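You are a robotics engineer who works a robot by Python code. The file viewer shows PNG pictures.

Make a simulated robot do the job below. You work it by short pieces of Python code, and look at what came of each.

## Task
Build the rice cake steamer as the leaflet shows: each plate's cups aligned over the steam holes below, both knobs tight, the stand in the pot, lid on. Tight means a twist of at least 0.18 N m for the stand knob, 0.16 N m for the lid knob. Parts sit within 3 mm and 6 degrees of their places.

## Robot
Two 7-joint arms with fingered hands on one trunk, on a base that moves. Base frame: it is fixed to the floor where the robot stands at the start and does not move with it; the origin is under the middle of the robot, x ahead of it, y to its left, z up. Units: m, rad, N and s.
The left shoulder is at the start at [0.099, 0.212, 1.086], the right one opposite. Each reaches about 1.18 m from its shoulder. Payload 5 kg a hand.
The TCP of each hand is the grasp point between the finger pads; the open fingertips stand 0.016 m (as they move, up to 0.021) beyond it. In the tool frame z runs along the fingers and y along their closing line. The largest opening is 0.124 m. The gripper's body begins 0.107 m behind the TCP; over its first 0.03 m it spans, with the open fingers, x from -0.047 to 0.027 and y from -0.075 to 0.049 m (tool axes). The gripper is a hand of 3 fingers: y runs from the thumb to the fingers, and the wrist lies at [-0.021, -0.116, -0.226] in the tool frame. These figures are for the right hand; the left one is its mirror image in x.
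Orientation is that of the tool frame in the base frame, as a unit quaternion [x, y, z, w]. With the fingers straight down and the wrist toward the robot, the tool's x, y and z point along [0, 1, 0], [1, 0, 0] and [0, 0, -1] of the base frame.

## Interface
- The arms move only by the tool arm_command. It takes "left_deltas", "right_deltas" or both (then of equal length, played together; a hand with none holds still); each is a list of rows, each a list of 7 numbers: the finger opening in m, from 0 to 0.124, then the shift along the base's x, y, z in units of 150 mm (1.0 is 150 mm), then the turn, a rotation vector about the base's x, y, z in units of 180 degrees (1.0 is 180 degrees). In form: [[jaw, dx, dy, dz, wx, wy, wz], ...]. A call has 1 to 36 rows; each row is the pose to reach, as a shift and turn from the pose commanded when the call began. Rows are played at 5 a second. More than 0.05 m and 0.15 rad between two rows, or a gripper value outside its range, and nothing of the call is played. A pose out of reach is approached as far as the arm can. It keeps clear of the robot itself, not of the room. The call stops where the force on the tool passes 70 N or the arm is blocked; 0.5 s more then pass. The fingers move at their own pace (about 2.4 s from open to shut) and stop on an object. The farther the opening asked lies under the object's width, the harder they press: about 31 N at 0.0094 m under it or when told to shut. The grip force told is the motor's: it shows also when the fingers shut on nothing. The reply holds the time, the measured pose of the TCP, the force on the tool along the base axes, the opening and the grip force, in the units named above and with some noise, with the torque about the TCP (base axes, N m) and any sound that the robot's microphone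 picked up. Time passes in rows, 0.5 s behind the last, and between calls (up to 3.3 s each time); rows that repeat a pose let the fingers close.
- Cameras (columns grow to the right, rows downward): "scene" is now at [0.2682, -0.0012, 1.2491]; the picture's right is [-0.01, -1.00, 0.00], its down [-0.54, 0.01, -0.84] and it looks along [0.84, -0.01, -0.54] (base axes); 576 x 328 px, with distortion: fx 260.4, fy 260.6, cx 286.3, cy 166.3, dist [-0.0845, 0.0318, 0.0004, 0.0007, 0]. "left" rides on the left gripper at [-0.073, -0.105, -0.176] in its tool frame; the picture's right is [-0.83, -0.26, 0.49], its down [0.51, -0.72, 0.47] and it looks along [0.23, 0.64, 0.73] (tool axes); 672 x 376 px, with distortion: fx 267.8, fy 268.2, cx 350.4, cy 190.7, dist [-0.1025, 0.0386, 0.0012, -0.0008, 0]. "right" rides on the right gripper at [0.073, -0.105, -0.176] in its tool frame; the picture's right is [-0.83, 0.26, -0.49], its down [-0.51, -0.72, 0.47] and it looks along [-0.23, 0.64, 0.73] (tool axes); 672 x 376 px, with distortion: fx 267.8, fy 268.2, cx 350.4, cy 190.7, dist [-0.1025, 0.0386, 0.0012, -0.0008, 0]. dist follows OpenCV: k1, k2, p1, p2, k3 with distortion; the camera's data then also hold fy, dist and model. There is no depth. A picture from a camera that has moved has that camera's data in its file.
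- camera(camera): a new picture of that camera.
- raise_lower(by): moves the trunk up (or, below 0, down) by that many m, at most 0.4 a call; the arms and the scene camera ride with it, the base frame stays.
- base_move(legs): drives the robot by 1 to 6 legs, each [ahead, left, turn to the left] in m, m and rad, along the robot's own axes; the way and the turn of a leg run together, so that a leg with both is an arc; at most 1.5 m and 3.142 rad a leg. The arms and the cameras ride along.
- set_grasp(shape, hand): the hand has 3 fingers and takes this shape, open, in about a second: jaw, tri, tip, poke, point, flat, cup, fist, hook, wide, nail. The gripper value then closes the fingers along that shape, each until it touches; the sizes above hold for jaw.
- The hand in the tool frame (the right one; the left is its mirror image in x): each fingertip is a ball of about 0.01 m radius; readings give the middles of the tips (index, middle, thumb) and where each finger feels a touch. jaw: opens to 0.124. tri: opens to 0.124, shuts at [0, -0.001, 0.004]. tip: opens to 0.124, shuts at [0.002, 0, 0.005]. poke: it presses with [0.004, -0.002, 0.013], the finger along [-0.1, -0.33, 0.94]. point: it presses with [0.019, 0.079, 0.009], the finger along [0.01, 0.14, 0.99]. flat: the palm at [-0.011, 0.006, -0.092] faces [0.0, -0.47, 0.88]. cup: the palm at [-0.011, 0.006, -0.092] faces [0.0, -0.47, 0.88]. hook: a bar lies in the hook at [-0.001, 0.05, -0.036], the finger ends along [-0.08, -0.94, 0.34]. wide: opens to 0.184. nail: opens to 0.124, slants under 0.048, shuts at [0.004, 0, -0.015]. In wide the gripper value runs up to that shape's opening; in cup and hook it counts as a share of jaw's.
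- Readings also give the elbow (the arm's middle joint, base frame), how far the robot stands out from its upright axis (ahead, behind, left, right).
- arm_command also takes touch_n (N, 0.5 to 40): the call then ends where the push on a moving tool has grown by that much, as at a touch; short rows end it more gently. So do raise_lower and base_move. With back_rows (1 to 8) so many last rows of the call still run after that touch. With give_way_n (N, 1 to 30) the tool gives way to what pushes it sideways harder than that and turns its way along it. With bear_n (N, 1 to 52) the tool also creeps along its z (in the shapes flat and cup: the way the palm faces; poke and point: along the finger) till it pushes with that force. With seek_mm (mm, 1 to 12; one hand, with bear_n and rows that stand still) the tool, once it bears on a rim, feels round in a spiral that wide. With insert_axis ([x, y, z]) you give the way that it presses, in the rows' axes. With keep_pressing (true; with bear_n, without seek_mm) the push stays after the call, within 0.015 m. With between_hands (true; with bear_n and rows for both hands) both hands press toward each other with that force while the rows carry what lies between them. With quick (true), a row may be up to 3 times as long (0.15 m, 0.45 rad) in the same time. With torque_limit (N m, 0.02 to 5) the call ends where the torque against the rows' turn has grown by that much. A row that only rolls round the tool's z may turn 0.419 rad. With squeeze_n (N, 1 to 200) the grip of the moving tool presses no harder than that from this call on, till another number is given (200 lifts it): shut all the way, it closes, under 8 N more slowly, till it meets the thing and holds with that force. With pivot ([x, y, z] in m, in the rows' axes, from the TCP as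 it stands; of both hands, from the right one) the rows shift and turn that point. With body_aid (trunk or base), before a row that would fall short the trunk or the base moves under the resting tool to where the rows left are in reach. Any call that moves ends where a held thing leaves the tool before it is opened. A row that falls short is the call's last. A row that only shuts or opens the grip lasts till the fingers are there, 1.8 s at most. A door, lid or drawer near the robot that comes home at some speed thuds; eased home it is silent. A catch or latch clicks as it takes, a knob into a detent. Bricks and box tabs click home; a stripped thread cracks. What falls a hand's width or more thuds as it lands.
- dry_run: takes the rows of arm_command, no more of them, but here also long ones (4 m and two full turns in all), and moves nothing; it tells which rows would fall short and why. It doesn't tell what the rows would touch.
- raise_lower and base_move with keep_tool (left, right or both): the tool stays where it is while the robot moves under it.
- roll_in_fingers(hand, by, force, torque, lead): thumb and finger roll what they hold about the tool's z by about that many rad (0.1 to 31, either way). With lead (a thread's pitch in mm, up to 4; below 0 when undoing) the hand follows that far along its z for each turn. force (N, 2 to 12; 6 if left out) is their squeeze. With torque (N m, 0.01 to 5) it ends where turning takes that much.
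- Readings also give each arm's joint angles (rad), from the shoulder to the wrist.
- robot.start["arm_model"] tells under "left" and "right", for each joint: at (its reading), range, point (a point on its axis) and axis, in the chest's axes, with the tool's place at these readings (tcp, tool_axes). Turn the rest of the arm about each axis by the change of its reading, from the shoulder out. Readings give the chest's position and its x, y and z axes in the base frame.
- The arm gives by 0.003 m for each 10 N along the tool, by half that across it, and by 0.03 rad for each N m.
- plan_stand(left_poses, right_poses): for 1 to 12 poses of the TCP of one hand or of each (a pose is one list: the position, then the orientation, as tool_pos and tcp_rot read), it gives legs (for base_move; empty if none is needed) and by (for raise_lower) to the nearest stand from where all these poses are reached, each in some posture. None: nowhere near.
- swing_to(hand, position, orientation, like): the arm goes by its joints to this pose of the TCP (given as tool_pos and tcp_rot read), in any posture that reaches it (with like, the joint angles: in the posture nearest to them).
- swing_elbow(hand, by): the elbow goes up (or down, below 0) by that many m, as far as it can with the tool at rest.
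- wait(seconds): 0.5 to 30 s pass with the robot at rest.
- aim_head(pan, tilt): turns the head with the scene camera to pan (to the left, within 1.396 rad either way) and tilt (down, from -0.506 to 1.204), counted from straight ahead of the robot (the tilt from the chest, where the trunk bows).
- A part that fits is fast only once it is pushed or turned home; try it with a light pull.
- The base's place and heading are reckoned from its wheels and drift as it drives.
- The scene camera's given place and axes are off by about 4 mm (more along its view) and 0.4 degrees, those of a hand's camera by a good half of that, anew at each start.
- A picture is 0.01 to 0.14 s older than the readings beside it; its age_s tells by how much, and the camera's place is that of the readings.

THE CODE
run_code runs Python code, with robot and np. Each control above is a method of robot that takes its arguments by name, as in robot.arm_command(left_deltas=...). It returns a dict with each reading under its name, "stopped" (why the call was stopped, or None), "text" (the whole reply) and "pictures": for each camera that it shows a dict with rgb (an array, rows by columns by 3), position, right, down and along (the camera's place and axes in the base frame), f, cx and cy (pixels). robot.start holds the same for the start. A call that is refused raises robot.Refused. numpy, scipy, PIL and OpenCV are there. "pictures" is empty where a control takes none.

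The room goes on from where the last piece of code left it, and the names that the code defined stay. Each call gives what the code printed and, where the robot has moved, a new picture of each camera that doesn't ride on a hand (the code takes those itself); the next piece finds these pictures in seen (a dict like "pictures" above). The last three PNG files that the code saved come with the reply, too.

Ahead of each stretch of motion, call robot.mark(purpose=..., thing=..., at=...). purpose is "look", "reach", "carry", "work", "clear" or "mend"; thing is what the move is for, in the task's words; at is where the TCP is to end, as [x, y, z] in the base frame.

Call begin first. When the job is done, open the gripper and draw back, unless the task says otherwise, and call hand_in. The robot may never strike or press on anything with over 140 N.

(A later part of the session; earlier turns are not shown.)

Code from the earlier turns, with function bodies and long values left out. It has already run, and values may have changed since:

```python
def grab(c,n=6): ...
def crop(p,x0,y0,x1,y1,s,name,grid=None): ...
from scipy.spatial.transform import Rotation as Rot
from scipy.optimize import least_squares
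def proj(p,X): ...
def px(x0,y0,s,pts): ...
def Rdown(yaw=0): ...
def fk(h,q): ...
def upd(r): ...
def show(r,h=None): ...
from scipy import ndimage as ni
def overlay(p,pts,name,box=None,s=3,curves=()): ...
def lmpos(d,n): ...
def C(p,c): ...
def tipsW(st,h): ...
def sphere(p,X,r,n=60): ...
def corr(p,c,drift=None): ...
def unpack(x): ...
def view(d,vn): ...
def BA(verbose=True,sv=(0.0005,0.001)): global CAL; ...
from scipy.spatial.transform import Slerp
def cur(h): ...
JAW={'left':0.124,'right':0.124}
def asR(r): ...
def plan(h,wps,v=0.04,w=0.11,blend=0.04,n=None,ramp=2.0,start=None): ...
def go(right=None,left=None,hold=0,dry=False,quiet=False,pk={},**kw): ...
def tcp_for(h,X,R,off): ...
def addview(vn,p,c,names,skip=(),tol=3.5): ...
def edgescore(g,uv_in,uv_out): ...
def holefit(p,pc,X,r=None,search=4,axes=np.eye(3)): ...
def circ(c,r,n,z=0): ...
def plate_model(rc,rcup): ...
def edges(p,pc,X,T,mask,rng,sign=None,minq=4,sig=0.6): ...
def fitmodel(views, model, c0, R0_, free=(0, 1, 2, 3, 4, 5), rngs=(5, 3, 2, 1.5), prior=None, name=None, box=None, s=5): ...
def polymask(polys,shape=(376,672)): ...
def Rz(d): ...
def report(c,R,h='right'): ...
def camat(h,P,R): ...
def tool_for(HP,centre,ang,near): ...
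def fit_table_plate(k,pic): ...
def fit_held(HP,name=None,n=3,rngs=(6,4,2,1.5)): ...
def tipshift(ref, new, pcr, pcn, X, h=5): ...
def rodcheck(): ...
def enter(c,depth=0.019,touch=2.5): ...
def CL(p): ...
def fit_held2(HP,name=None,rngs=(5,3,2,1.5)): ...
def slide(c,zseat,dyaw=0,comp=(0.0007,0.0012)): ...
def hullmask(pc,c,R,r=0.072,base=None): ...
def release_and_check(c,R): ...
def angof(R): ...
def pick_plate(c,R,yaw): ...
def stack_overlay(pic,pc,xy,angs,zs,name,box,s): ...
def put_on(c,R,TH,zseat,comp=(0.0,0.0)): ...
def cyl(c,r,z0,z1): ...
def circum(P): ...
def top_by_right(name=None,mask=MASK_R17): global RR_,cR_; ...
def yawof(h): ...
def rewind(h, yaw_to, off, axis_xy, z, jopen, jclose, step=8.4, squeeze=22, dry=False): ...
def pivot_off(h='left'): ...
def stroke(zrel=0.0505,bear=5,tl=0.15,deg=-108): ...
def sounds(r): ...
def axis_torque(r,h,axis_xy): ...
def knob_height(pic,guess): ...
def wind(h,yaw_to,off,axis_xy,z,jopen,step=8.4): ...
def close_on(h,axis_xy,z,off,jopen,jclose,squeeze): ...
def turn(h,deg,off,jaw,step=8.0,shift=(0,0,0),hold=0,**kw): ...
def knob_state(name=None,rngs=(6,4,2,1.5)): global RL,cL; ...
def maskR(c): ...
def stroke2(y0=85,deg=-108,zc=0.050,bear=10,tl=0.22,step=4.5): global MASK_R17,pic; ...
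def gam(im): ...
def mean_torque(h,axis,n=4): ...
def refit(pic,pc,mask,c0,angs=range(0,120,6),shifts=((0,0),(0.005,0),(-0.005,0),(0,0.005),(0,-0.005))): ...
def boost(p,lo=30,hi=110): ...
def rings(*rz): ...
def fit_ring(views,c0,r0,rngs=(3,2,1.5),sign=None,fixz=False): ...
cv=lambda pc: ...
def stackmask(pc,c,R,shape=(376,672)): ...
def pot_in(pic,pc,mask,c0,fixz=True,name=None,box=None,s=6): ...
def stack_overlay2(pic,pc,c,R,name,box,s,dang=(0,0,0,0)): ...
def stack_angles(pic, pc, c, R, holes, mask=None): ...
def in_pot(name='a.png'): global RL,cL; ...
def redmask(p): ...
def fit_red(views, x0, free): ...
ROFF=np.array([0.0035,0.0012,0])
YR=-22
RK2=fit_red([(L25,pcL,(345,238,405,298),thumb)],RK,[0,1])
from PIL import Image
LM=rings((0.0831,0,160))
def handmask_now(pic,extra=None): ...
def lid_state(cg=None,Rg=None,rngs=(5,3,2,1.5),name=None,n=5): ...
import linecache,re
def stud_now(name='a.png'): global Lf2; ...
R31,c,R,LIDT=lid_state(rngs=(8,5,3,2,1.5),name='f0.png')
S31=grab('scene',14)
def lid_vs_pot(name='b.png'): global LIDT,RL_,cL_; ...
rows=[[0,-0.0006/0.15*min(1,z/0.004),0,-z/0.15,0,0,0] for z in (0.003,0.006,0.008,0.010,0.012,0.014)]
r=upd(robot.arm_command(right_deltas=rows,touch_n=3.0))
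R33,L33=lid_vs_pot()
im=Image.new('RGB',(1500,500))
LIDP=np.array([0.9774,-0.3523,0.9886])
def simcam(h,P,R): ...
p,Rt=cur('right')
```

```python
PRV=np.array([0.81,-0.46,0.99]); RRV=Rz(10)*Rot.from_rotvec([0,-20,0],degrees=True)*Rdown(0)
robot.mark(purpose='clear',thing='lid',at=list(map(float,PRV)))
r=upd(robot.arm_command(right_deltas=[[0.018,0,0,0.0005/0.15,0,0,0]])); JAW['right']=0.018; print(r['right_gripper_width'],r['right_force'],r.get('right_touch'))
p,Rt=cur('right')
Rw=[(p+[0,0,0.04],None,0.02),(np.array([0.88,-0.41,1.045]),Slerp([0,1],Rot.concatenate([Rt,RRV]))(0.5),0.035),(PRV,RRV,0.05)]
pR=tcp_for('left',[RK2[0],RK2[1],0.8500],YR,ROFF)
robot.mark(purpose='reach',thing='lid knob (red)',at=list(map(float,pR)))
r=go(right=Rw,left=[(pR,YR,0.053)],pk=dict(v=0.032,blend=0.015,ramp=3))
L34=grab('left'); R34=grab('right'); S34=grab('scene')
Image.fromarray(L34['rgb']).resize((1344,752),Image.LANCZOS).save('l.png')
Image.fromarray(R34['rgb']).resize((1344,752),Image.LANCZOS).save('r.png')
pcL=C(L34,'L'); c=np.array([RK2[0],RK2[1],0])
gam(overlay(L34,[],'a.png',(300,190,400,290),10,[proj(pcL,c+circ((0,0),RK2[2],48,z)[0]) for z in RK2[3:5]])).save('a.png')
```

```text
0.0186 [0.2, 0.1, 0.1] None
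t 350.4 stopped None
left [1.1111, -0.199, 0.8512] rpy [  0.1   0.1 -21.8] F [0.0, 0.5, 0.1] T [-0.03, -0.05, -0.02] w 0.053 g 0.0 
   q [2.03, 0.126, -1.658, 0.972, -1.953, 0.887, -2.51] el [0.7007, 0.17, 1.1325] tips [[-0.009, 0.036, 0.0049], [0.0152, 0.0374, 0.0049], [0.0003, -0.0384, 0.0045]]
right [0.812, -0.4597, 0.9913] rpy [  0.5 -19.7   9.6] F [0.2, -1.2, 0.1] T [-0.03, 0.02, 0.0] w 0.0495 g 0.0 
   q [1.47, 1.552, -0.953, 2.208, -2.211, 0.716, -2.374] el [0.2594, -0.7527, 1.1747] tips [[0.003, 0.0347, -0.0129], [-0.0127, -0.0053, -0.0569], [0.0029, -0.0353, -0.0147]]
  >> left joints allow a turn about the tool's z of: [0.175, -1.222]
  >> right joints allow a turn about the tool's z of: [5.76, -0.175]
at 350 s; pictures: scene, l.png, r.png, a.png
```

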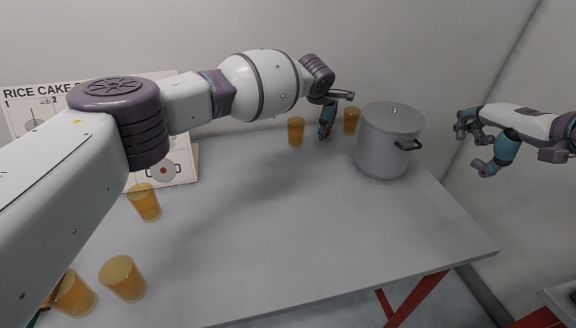

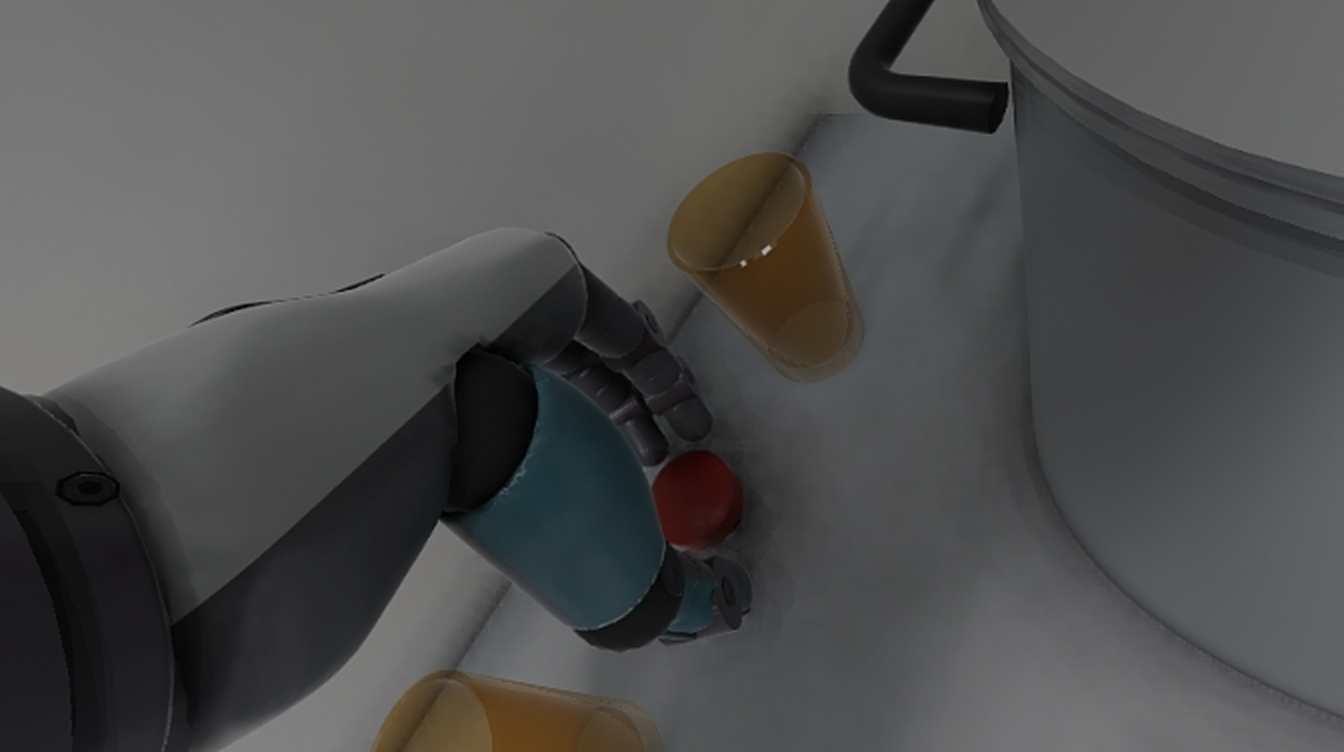

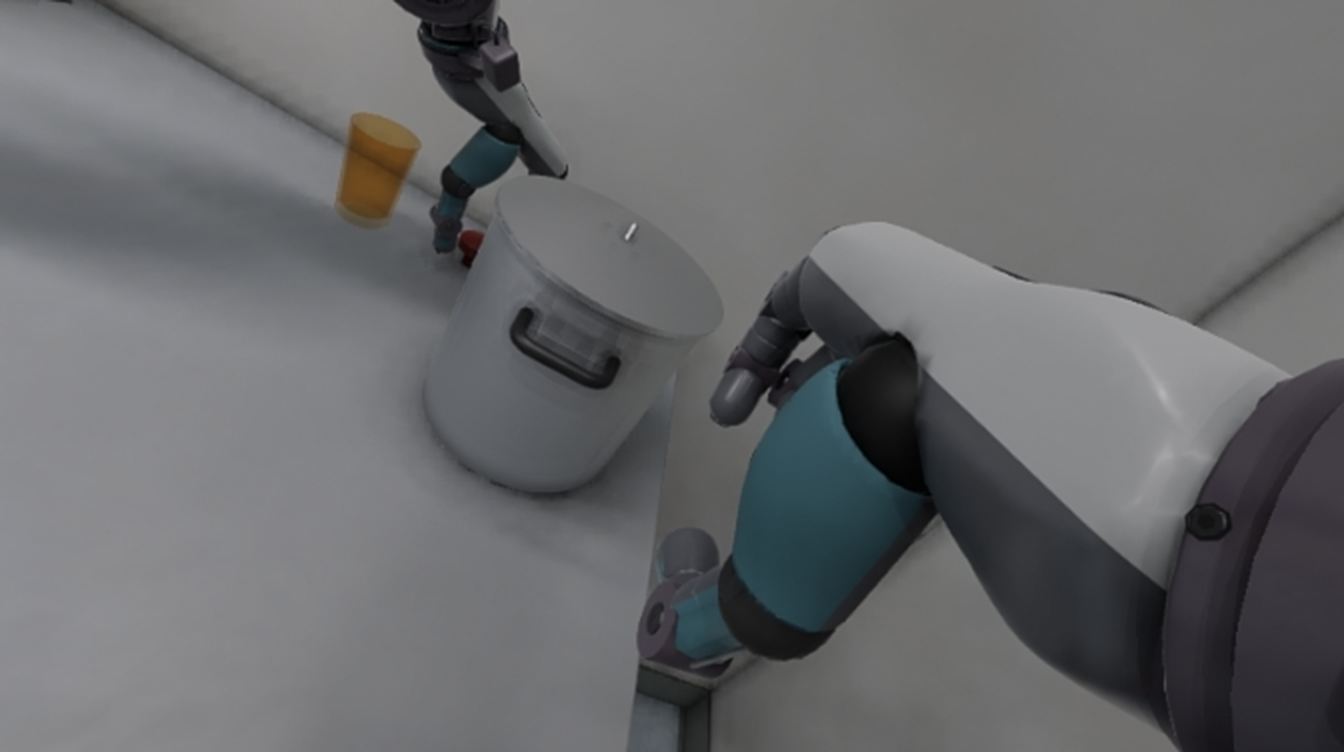

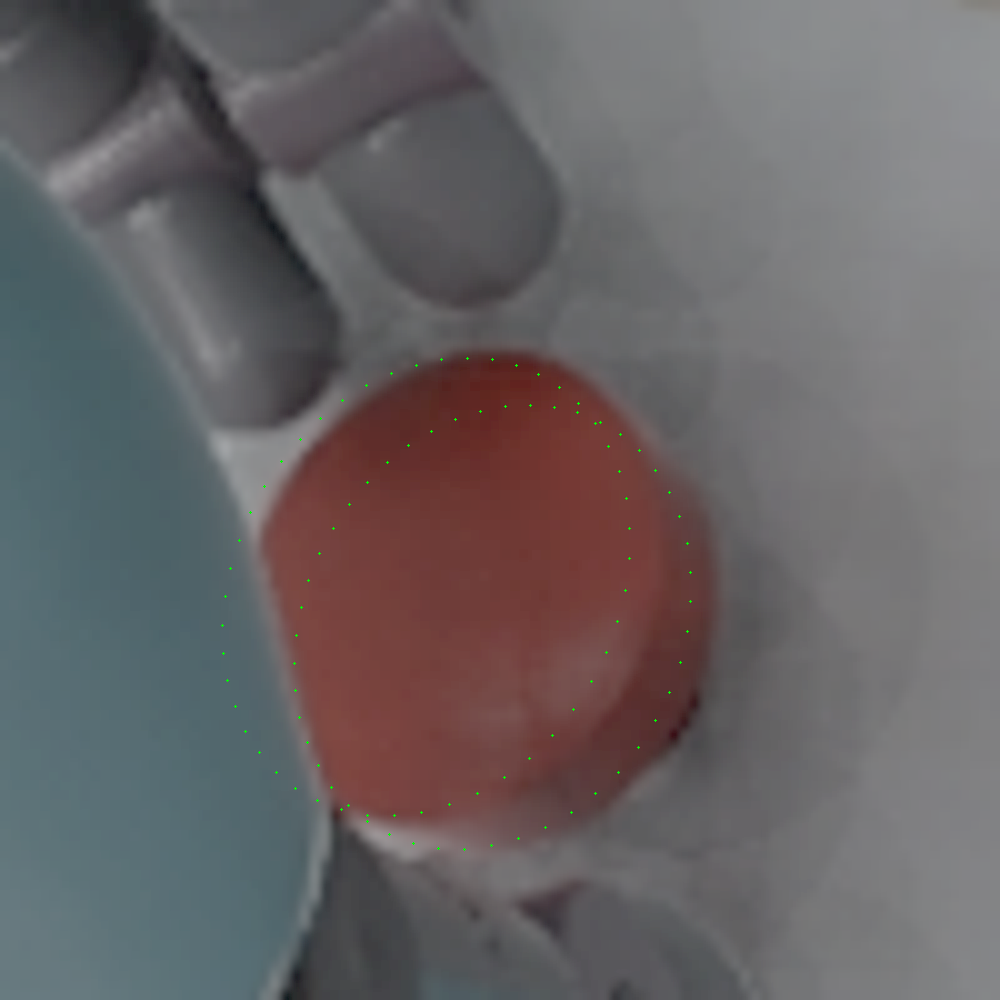

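```python
TH=polymask([px(300,190,10,[(0,130),(215,430),(262,560),(335,810),(420,875),(600,870),(800,1000),(800,1400),(-400,1400),(-400,130)])])
RK3=fit_red([(L34,pcL,(315,212,385,282),TH)],RK2,[0,1]); p,Rt=cur('left'); print(RK3,'in tool',Rt.inv().apply(np.array([RK3[0],RK3[1],0.8455])-p))
RK4=fit_red([(L34,pcL,(315,212,385,282),TH)],RK2,[0,1,2,3]); print(RK4,'in tool',Rt.inv().apply(np.array([RK4[0],RK4[1],RK4[3:5].mean()])-p))
RK5=fit_red([(L34,pcL,(315,212,385,282),TH),(R33,C(R33,'R'),(205,146,250,182),polymask([[(195,140),(221,140),(221,152),(214,160),(195,160)]]))],RK2,[0,1,2,3,4]); print(RK5,'in tool',Rt.inv().apply(np.array([RK5[0],RK5[1],RK5[3:5].mean()])-p))
c=np.array([RK4[0],RK4[1],0])
gam(overlay(L34,[],'a.png',(300,190,400,290),10,[proj(pcL,c+circ((0,0),r_,48,z)[0]) for r_,z in ((RK4[2],RK4[3]),(RK4[2],RK4[4]),(0.009,0.822))])).save('a.png')
```

```text
[ 1.1126 -0.1987  0.0189  0.8401  0.8509] in tool [0.0008 0.0013 0.0057]
[ 1.1118 -0.199   0.0191  0.8437  0.8509] in tool [0.0003 0.0006 0.0039]
[ 1.1136 -0.1985  0.0195  0.8417  0.8484] in tool [0.0014 0.0021 0.0061]
at 350 s; pictures: a.png
```

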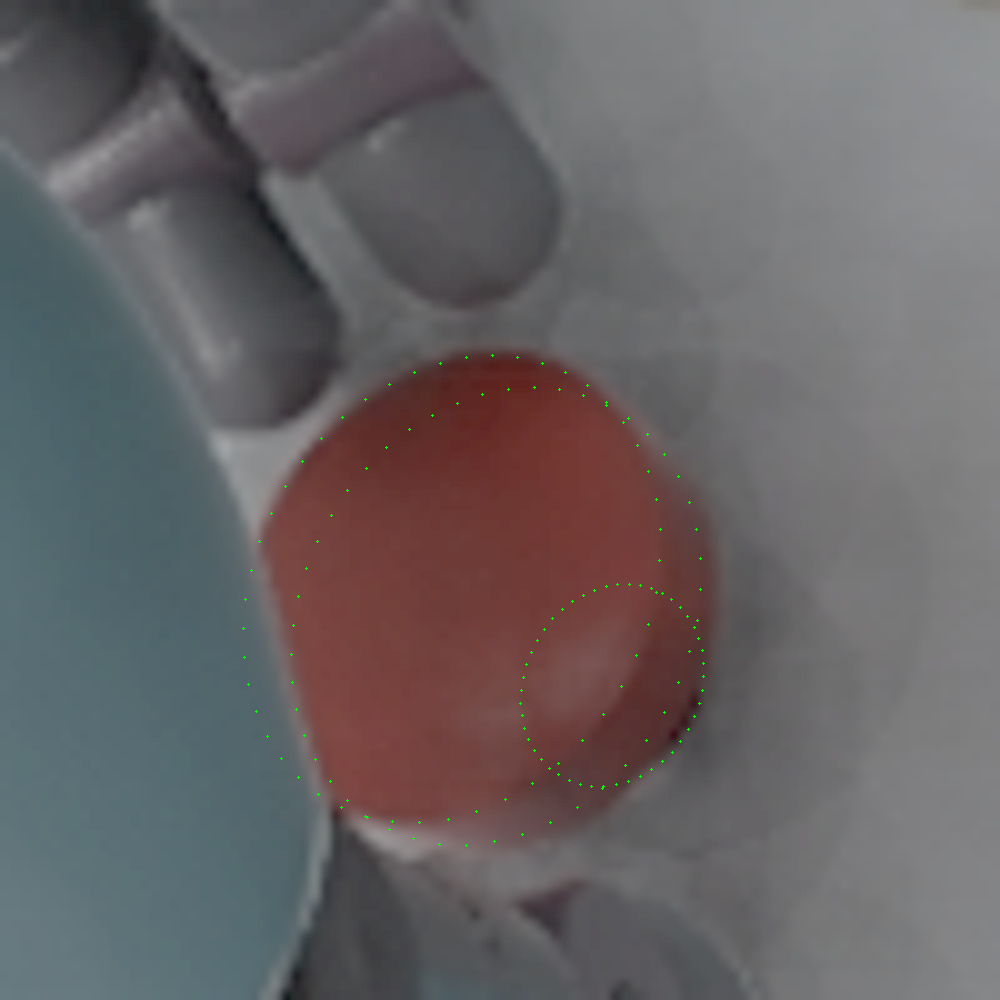

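```python
p,Rt=cur('left'); d=Rt.apply([-0.0024,0,0.0014])/0.15; d=list(map(float,d))
r=upd(robot.arm_command(left_deltas=[[0.045,*d,0,0,0],[0.0245,*d,0,0,0],[0.0245,*d,0,0,0]],squeeze_n=20)); JAW['left']=0.0245; show(r,'left')
L35=grab('left'); pcL=C(L35,'L')
gam(overlay(L35,[],'a.png',(300,190,400,290),10,[proj(pcL,np.array([RK3[0],RK3[1],0])+circ((0,0),r_,48,z)[0]) for r_,z in ((0.019,0.8417),(0.019,0.8505),(0.009,0.822))])).save('a.png')
R35=grab('right'); gam(crop(R35,205,90,265,150,14,'b.png')).save('b.png')
```

```text
t 352.3 stopped None
left [1.1112, -0.2012, 0.851] rpy [  0.1   0.1 -21.8] F [0.0, -0.1, -0.4] T [0.02, 0.02, 0.05] w 0.0318 g 13.9 
   q [2.028, 0.122, -1.66, 0.972, -1.955, 0.887, -2.506] el [0.6997, 0.1708, 1.1348] tips [[-0.008, 0.0234, 0.0044], [0.0161, 0.0248, 0.005], [-0.0003, -0.0266, 0.0035]]
  >> left_mean force: [-0.21, -0.24, 0.02]
  >> left_touch: [[-0.0047, 0.0168, 0.0051], [0.0127, 0.0183, 0.0053], [0.0013, -0.0191, 0.0024]]
  >> right_mean force: [0.13, 0.24, -0.13]
  >> left joints allow a turn about the tool's z of: [0.175, -1.222]
at 352 s; pictures: scene, a.png, b.png
```

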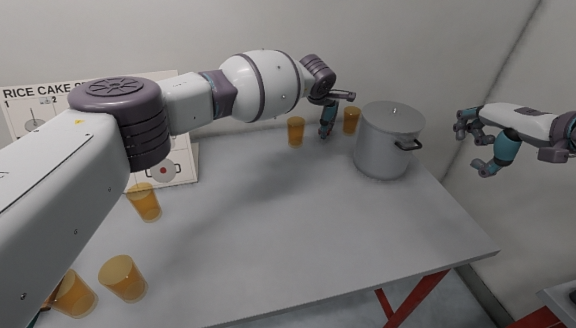

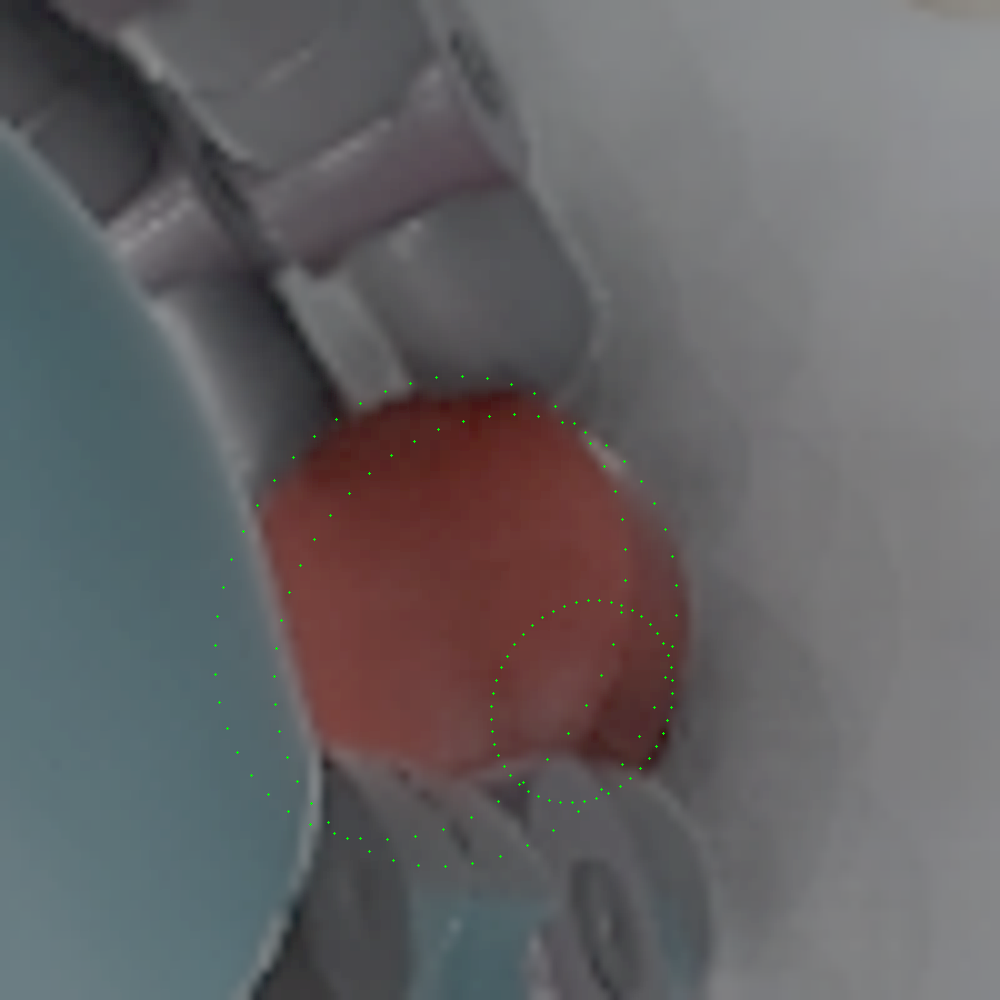

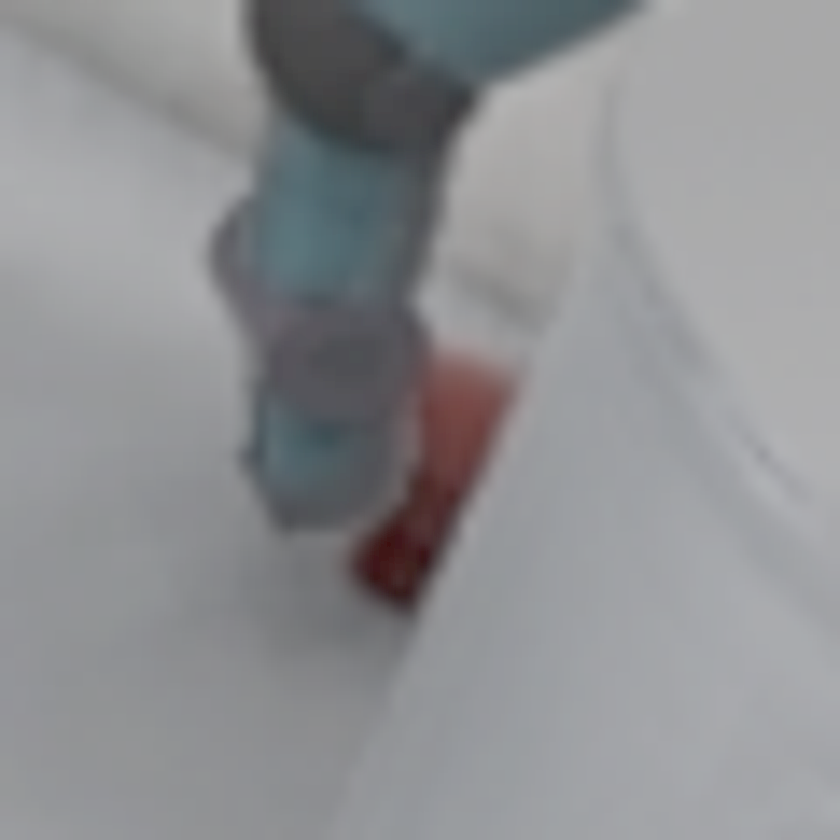

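```python
ROFF=np.array([0.0054,0.0,0])
def dry_path(h,poses,jaw=0.03):
    p,Rt=cur(h); rows=[]
    for P,R,tot in poses:
        rows.append([jaw,*map(float,(P-p)/0.15),*map(float,(R*Rt.inv()).as_rotvec()/np.pi)])
    return robot.dry_run(**{h+'_deltas':rows})['text']
ax=np.array([0.977,-0.352,1.03])
p,Rt=cur('left')
for ys in ([-22,0,20,30,40,50,60,70,80,90],[-22,-30,-45,-60,-75,-90,-105,-120,-135,-150,-165,-180,-195]):
    poses=[(p+[0,0,0.19],Rt,0)]+[(tcp_for('left',ax,y,ROFF),Rdown(y),0) for y in ys]
    print(ys,dry_path('left',poses),'\n')
p,Rt=cur('right')
for ys in ([0,10,20,30,45,60,75,90],[0,-30,-60,-90,-120,-150,-180,-210,-240,-270,-300,-320]):
    poses=[(tcp_for('right',ax,y,[-0.0054,0,0]),Rdown(y),0) for y in ys]
    print(ys,dry_path('right',poses),'\n')
for h in ('left','right'): print(h,[(np.round(j['range'],2)) for j in robot.start['arm_model'][h]['joints']] if 'joints' in robot.start['arm_model'][h] else robot.start['arm_model'][h])
```

```text
[-22, 0, 20, 30, 40, 50, 60, 70, 80, 90] left hand would fall short: row 8, 9, 10, 11 (row 8: joint 2 at its end (1 is at the shoulder); short by 0.0 m and 0.087 rad; no clear posture reaches the last pose from here; it does with the base 0.2 m ahead and 0.0 to the left; it does with the tool turned by [-0.367, -0.367, 0.0] rad about the base axes; with body_aid the robot looks for a place from which the rows are in reach)
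left fingertips at the last pose, as now bent (base frame): [[0.991, -0.329, 1.024], [0.967, -0.328, 1.024], [0.983, -0.38, 1.026]] 

[-22, -30, -45, -60, -75, -90, -105, -120, -135, -150, -165, -180, -195] left hand would fall short: row 5, 6, 7, 8, 9, 10, 11, 12, 13, 14 (row 5: joint 7 at its end (1 is at the shoulder); short by 0.001 m and 0.052 rad; no clear posture reaches the last pose from here; it does with the base 0.141 m ahead and -0.141 to the left; with body_aid the robot looks for a place from which the rows are in reach)
left fingertips at the last pose, as now bent (base frame): [[0.958, -0.333, 1.024], [0.95, -0.356, 1.024], [1.005, -0.355, 1.026]] 

[0, 10, 20, 30, 45, 60, 75, 90] right hand would fall short: row 5, 6, 7, 8 (row 5: joint 7 at its end (1 is at the shoulder); short by 0.001 m and 0.279 rad; another posture of the arm reaches the last pose; with body_aid the robot looks for a place from which the rows are in reach)
right fingertips at the last pose, as now bent (base frame): [[0.967, -0.317, 1.043], [0.983, -0.357, 1.087], [0.967, -0.387, 1.044]] 

[0, -30, -60, -90, -120, -150, -180, -210, -240, -270, -300, -320] right hand would fall short: row 7, 8, 9, 10, 11, 12 (row 7: joint 7 at its end (1 is at the shoulder); short by 0.001 m and 2.583 rad; another posture of the arm reaches the last pose; with body_aid the robot looks for a place from which the rows are in reach)
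right fingertips at the last pose, as now bent (base frame): [[0.996, -0.323, 1.043], [0.976, -0.361, 1.087], [0.943, -0.368, 1.044]] 

left {'at': [2.37225, 0.69464, -1.09467, 2.03662, -1.83277, 1.86454, -1.92562], 'range': [[-1.15192, 2.96706], [-0.40143, 2.56563], [-2.56563, 2.56563], [0.03491, 2.51327], [-2.86234, 2.86234], [-2.00713, 2.00713], [-3.00197, 3.00197]], 'point': [[0.02, 0.1279, 0.0], [0.02, 0.2117, 0.0], [0.0967, 0.3036, 0.0792], [0.278, 0.4934, 0.2902], [0.2707, 0.3761, 0.3764], [0.2164, 0.1066, 0.4972], [0.2691, 0.1066, 0.4812]], 'axis': [[0.0, -1.0, 0.0], [-0.7184, 0.0, 0.6956], [-0.5344, -0.6401, -0.552], [0.8426, -0.3522, -0.4074], [0.1808, 0.8976, -0.4021], [0.2717, 0.3473, 0.8975], [-0.9571, 0.0, 0.2897]], 'slides': [False, False, False, False, False, False, False], 'tcp': [0.443, 0.0852, 0.3834], 'tool_axes': [[0.0, 1.0, 0.0001], [0.8074, 0.0, 0.59], [0.59, 0.0001, -0.8074]]}
right {'at': [1.93225, 1.10444, -0.42638, 2.1403, -1.7476, 1.99666, -2.36544], 'range': [[-1.15192, 2.96706], [-0.40143, 2.56563], [-2.56563, 2.56563], [0.03491, 2.51327], [-2.86234, 2.86234], [-2.00713, 2.00713], [-3.00197, 3.00197]], 'point': [[0.02, -0.128, 0.0], [0.02, -0.2117, 0.0], [0.0804, -0.3399, 0.0228], [0.222, -0.6324, 0.1113], [0.206, -0.5656, 0.2399], [0.1438, -0.374, 0.4626], [0.1965, -0.374, 0.4467]], 'axis': [[0.0, -1.0, 0.0], [0.3536, 0.0, -0.9354], [0.4206, -0.8932, 0.159], [-0.907, -0.4094, 0.0992], [-0.2069, 0.6382, 0.7415], [-0.2017, 0.7138, -0.6706], [0.9573, -0.001, -0.289]], 'slides': [False, False, False, False, False, False, False], 'tcp': [0.3705, -0.3529, 0.349], 'tool_axes': [[0.0011, 1.0, 0.0], [0.807, -0.0009, 0.5906], [0.5906, -0.0006, -0.807]]}
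at 352 s; pictures: scene
```

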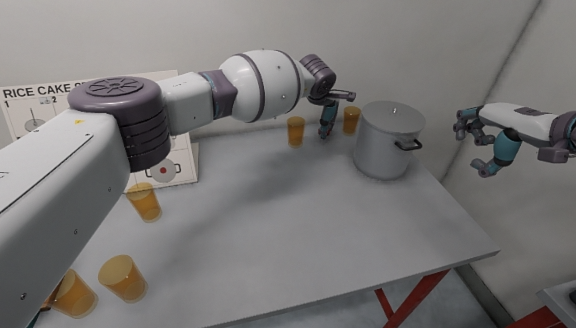

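```python
p,Rt=cur('left'); YK=45
KB_T=p[2]-0.8215   # stem's foot below the TCP
Pk=tcp_for('left',[0.9767,-0.3515,1.0065+KB_T+0.012],YK,ROFF); print(KB_T,Pk)
W=[(p+[0,0,0.10],None),(np.array([1.085,-0.225,1.05]),-12),(Pk+[0.02,0.02,0.014],38),(Pk,YK)]
pk=dict(v=0.036,w=0.11,blend=0.025,ramp=3)
rows=plan('left',W,**pk); print(np.round(np.array(rows)[:,1:4]*0.15+p,3))
d=go(left=W,dry=True,pk=pk)
if 'every row' in d['text']:
    robot.mark(purpose='carry',thing='lid knob (red)',at=list(map(float,Pk-[0,0,0.014])))
    r=go(left=W,pk=pk)
    L36=grab('left'); R36=grab('right',10); S36=grab('scene')
    Image.fromarray(L36['rgb']).resize((1344,752),Image.LANCZOS).save('l.png')
    gam(crop(R36,285,60,365,140,12,'b.png')).save('b.png')
```

```text
0.02949999999999997 [ 0.9805 -0.3553  1.048 ]
[[ 1.111 -0.201  0.857]
 [ 1.111 -0.201  0.875]
 [ 1.111 -0.201  0.905]
 [ 1.111 -0.202  0.94 ]
 [ 1.105 -0.207  0.974]
 [ 1.096 -0.215  1.008]
 [ 1.087 -0.223  1.038]
 [ 1.077 -0.235  1.051]
 [ 1.067 -0.249  1.053]
 [ 1.056 -0.262  1.054]
 [ 1.046 -0.276  1.056]
 [ 1.036 -0.29   1.057]
 [ 1.025 -0.303  1.059]
 [ 1.015 -0.317  1.06 ]
 [ 1.004 -0.331  1.061]
 [ 0.992 -0.344  1.056]
 [ 0.983 -0.353  1.05 ]
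 [ 0.981 -0.355  1.048]]
18 rows every row is in reach
left fingertips at the last pose, as now bent (base frame): [[1.003, -0.345, 1.042], [0.987, -0.327, 1.042], [0.962, -0.375, 1.044]]
t 356.4 stopped None
left [0.9797, -0.3568, 1.0455] rpy [-0.2 -0.1 44.2] F [1.2, -0.1, -0.4] T [0.0, 0.04, -0.05] w 0.0309 g 14.2 
   q [2.309, -0.33, -1.682, 0.785, -1.946, 1.761, -1.316] el [0.6553, -0.0455, 1.2601] tips [[-0.008, 0.0234, 0.0044], [0.0161, 0.0248, 0.005], [-0.0003, -0.0266, 0.0035]]
  >> left_touch: [[-0.0054, 0.018, 0.005], [0.0131, 0.0175, 0.0046], [0.0002, -0.0186, 0.0033]]
  >> left joints allow a turn about the tool's z of: [1.745, -0.175]
at 356 s; pictures: scene, l.png, b.png
```

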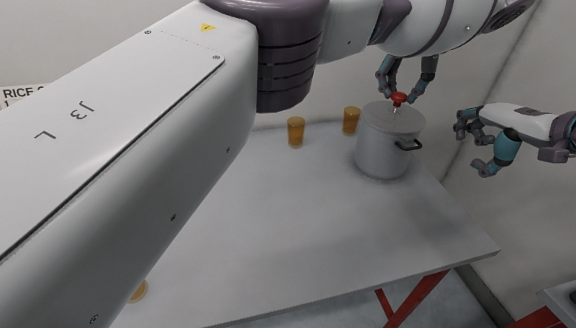

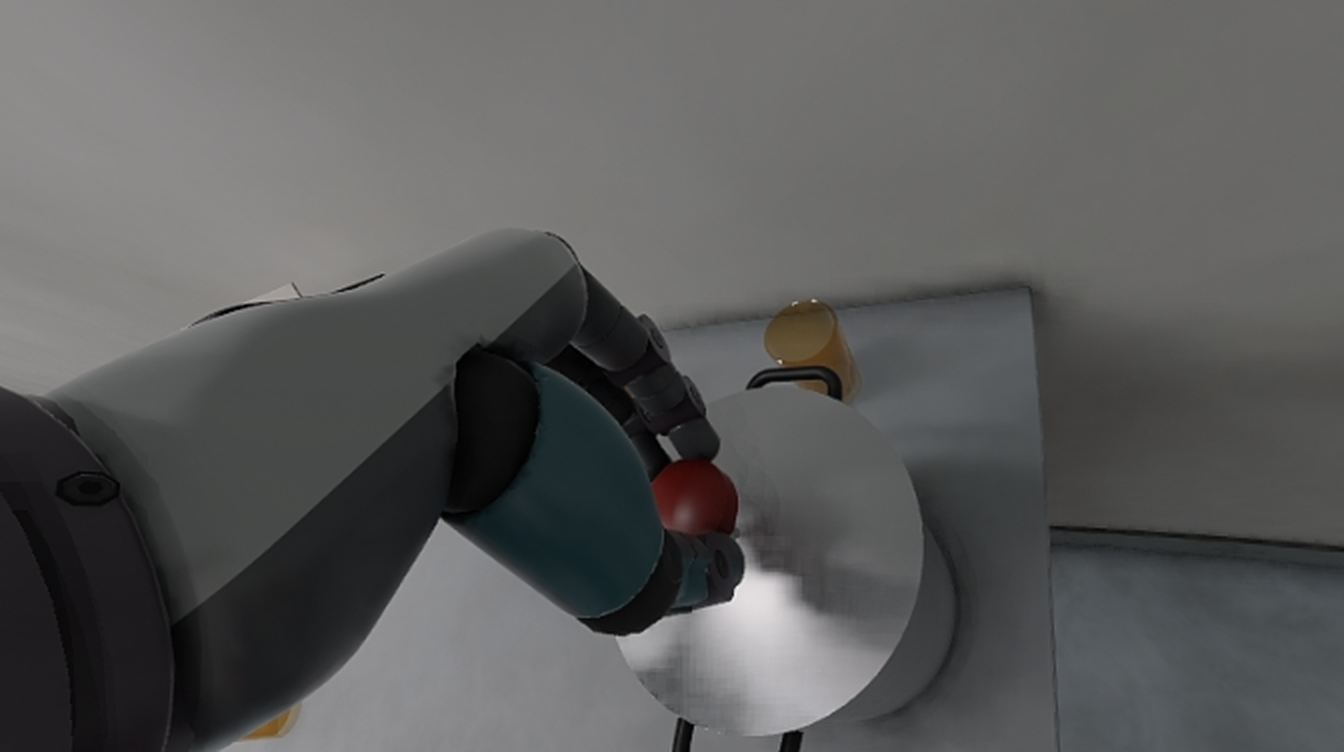

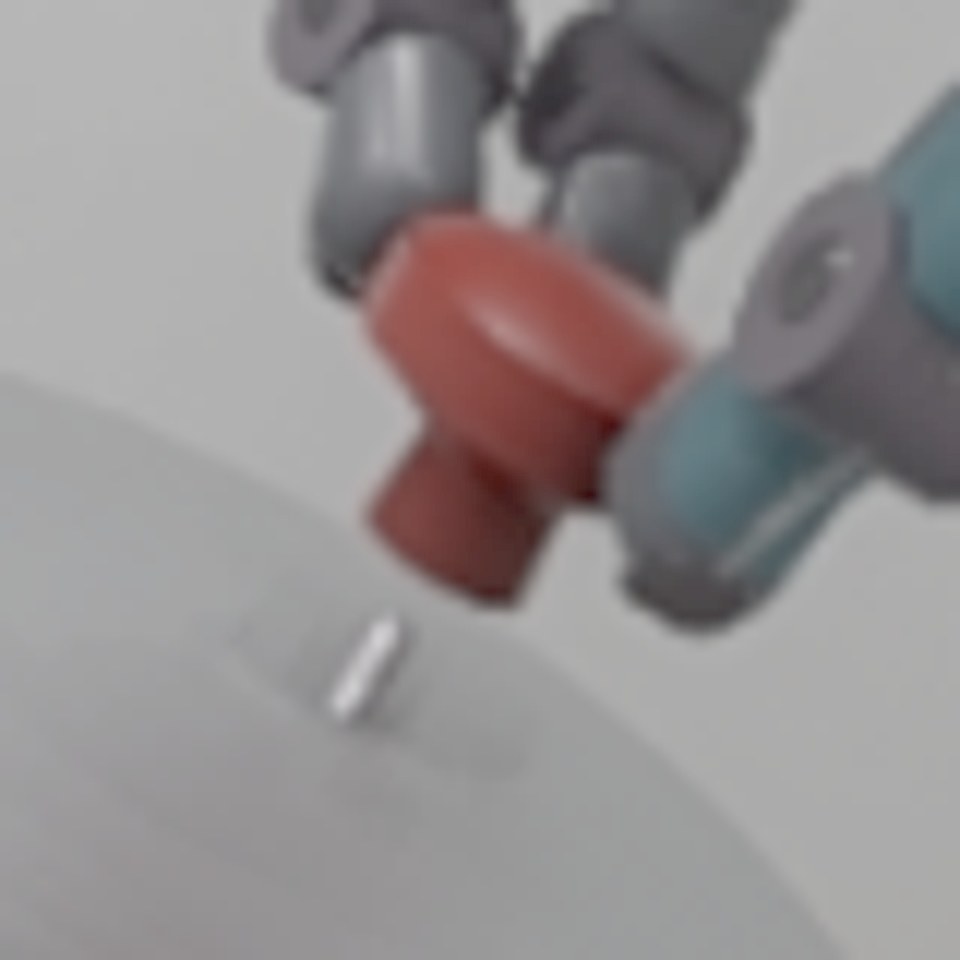

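```python
from scipy.spatial import ConvexHull
def redmap(p_,b):
    a=p_['rgb'].astype(float); g=np.maximum(a,1); red=(a[...,0]-0.5*(a[...,1]+a[...,2])); return red[b[1]:b[3],b[0]:b[2]]
def knob_parts(c,R,s):
    rs,h1,rh,h2,h3=s
    A=np.vstack([circ((0,0),rs,48,z)[0] for z in (0,h1)]); B=np.vstack([circ((0,0),r_,64,z)[0] for r_,z in ((rh,h1),(rh,h2),(rh*0.7,h2+(h3-h2)*0.51),(rh*0.35,h2+(h3-h2)*0.88))])
    return c+R.apply(A),c+R.apply(B)
def knob_sd(pc,b,c,R,s):
    yy,xx=np.mgrid[b[1]:b[3],b[0]:b[2]]; G=np.stack([xx,yy,np.ones_like(xx)],-1)
    return [(G@ConvexHull(proj(pc,X)).equations.T).max(-1) for X in knob_parts(c,R,s)]
def fit_knob(views,c0,s0,free,tilt0=(0,0),name=None,prior=None):
    # x = c(3), tilt(2), shape(5); brightness of the red is taken from the nearest inner pixel
    x0=np.r_[c0,tilt0,s0]; sc=np.array([1e-3]*3+[1e-2]*2+[1e-3]*5); x=x0.copy()
    un=lambda x:(x[:3],Rot.from_rotvec([x[3],x[4],0]),x[5:])
    for it in range(3):
        D=[]
        for p_,pc,b,m in views:
            red=redmap(p_,b); core=ni.binary_erosion(red>max(10,0.3*np.percentile(red[red>10],60)),iterations=1)
            idx=ni.distance_transform_edt(~core,return_distances=False,return_indices=True); hi=red[idx[0],idx[1]]
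            D.append((pc,b,np.clip(red/hi,0,1),np.ones_like(red,bool) if m is None else m[b[1]:b[3],b[0]:b[2]]==0))
        def res(y):
            z=x.copy(); z[free]=y; out=[]
            for pc,b,im,ok in D:
                sd=np.minimum(*knob_sd(pc,b,*un(z))); out.append(((1/(1+np.exp(np.clip(sd/0.42,-30,30))))-im)[ok])
            if prior is not None: out.append((z-x0)/np.array(prior)*0.15)
            return np.concatenate(out)
        rr=least_squares(res,x[free],x_scale=sc[free],jac=lambda y:np.stack([(res(y+np.eye(len(y))[i]*sc[free][i]*0.02)-res(y-np.eye(len(y))[i]*sc[free][i]*0.02))/(sc[free][i]*0.04) for i in range(len(y))],1),loss='soft_l1',f_scale=0.2,max_nfev=25); x[free]=rr.x
        break
    if name:
        im=Image.new('RGB',(700*len(views),700))
        for i,(p_,pc,b,m) in enumerate(views):
            q=dict(p_); rgb=np.clip(255*(p_['rgb']/255.)**0.6,0,255)
            if m is not None: rgb=rgb*(1-0.35*(m>0))[...,None]
            q['rgb']=rgb.astype(np.uint8); s_=700/max(b[2]-b[0],b[3]-b[1]); cs=[]
            for X in knob_parts(*un(x)): u=proj(pc,X); cs.append(u[ConvexHull(u).vertices])
            im.paste(overlay(q,[],'tmp_k.jpg',b,s_,cs),(700*i,0))
        im.save(name)
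    return x,round(float(rr.cost),2)
pcL=C(L36,'L'); pcR=C(R36,'R')
MLk=polymask([[(0,376),(0,190),(255,108),(290,112),(335,150),(364,215),(378,290),(350,310),(322,322),(250,376)]])
cl,Rl,q=fitmodel([(L36,pcL,MLk)],LM,[0.977,-0.352,0.987],Rot.identity(),free=(0,1,2),rngs=(6,4,2,1.5),name='f0.png'); print('lid left',cl,q)
R34b=R34; crr,Rr,q=fitmodel([(R34,C(R34,'R'),None)],LM,[0.977,-0.352,0.9886],Rot.identity(),free=(0,1,2),rngs=(4,3,2,1.5),name='f1.png'); print('lid right',crr,q)
p,Rt=cur('left'); k0=p+Rt.apply([0.0054,0,KB_T]); print('expected foot',k0)
KS=np.array([0.009,0.019,0.019,0.0285,0.032])
MkR=polymask([px(285,60,12,[(595,470),(620,410),(690,350),(760,250),(960,250),(960,700),(640,700),(600,560)])])
MkL=polymask([[(300,200),(318,222),(328,243),(333,264),(345,264),(358,263),(370,264),(380,300),(300,300)]])
xr,e=fit_knob([(R36,pcR,(305,68,355,118),MkR)],k0,KS,list(range(10)),name='a.png',prior=[0.003]*3+[0.1]*2+[0.002,0.003,0.001,0.003,0.003]); print('right',np.round(xr,4),e)
```

```text
lid left [ 0.9772 -0.3517  0.9885] (np.int64(89), 0.09)
lid right [ 0.9786 -0.3532  0.987 ] (np.int64(142), 0.08)
expected foot [ 0.976 -0.353  1.016]
right [ 0.9764 -0.3538  1.0184  0.0057 -0.2237  0.0094  0.0208  0.0195  0.028   0.032 ] 1.82
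at 356 s; pictures: f0.png, f1.png, a.png
```

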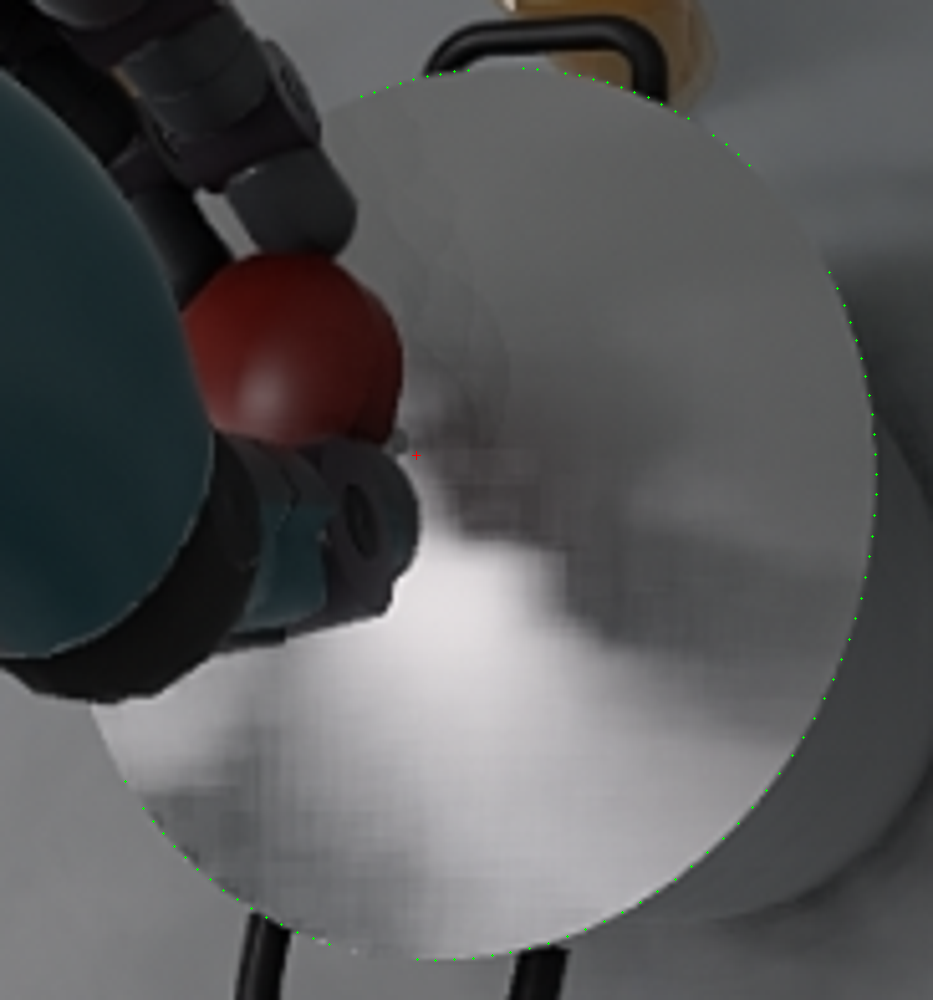

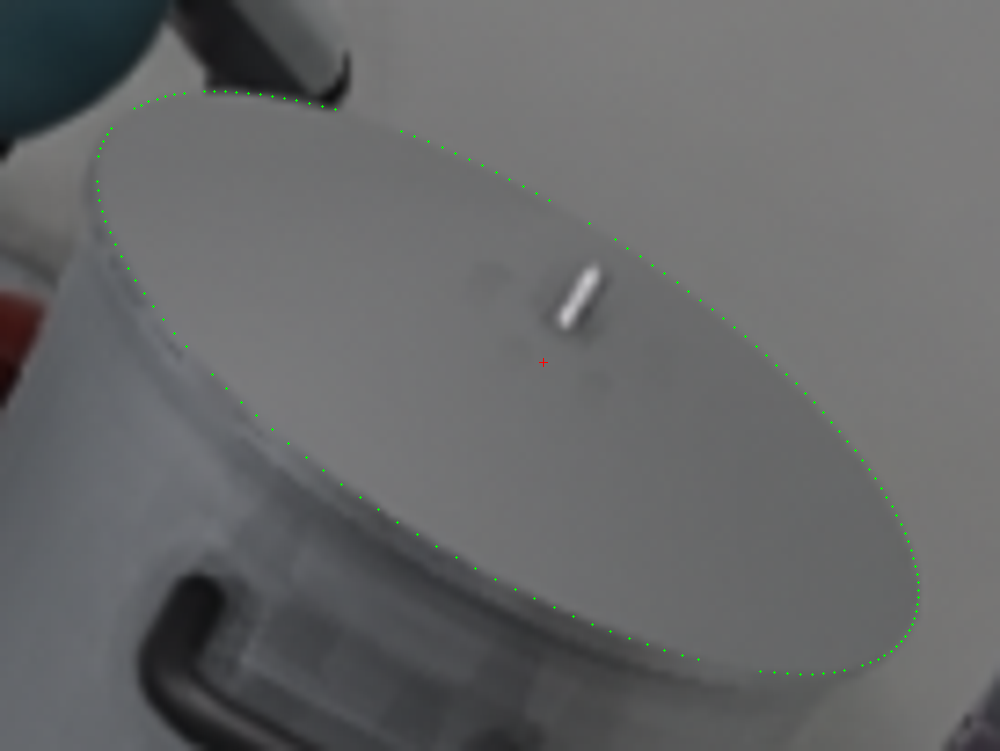

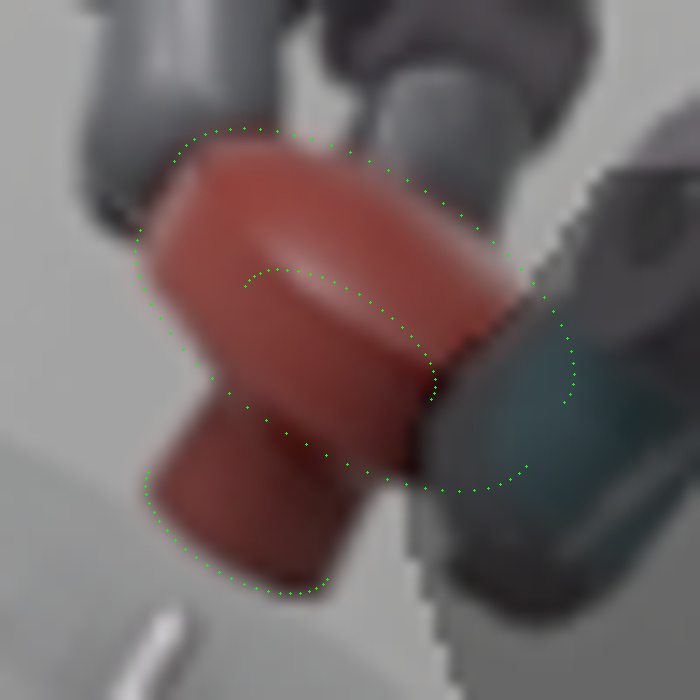

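```python
V0=[(R33,C(R33,'R'),(205,143,250,185),polymask([[(195,140),(221,140),(221,152),(214,160),(195,160)]])),
    (R31,C(R31,'R'),(205,143,250,185),polymask([[(195,140),(221,140),(221,152),(214,160),(195,160)]]))]
xs,e=fit_knob(V0[:1]+[(L33,C(L33,'L'),(345,238,405,298),polymask([[(325,272),(345,277),(362,277),(372,284),(378,295),(378,320),(325,320)]]))],[1.1137,-0.1975,0.8215],KS,[0,1,5,6,7,8,9],name='a.png',prior=[0.003]*3+[0.1]*2+[0.001,0.003,0.001,0.003,0.003]); print('shape',np.round(xs,4),e)
KS2=xs[5:].copy(); KS2[0]=0.0094
pcRs=dict(pcR); pcRs['position']=np.array(pcR['position'])+(cl-crr)
for fr in ([0,1,2],[0,1,2,3,4]):
    xj,e=fit_knob([(R36,pcRs,(305,68,355,118),MkR),(L36,pcL,(318,218,380,280),MkL)],k0,KS2,fr,name='b.png'); print(np.round(xj[:3],4),np.round(np.degrees(xj[3:5]),1),e,'foot-stud mm',np.round((xj[:3]-cl-[0,0,0.020])*1000,1),'in tool',np.round(Rt.inv().apply(xj[:3]-p),4))
im=Image.new('RGB',(1400,700)); im.paste(gam(crop(L35,318,218,380,280,700/62,'c.png')),(0,0)); im.paste(gam(crop(L36,318,218,380,280,700/62,'c.png')),(700,0)); im.save('c.png')
```

```text
shape [ 1.1144 -0.1975  0.8215  0.      0.      0.008   0.0177  0.0201  0.0273  0.032 ] 4.76
[ 0.9766 -0.352   1.0186] [0. 0.] 11.65 foot-stud mm [-0.6 -0.3 10.1] in tool [0.0057 0.0011 0.0269]
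[ 0.98   -0.3512  1.019 ] [  3.4 -10. ] 7.72 foot-stud mm [ 2.8  0.5 10.5] in tool [0.0039 0.0041 0.0265]
at 356 s; pictures: a.png, b.png, c.png
```

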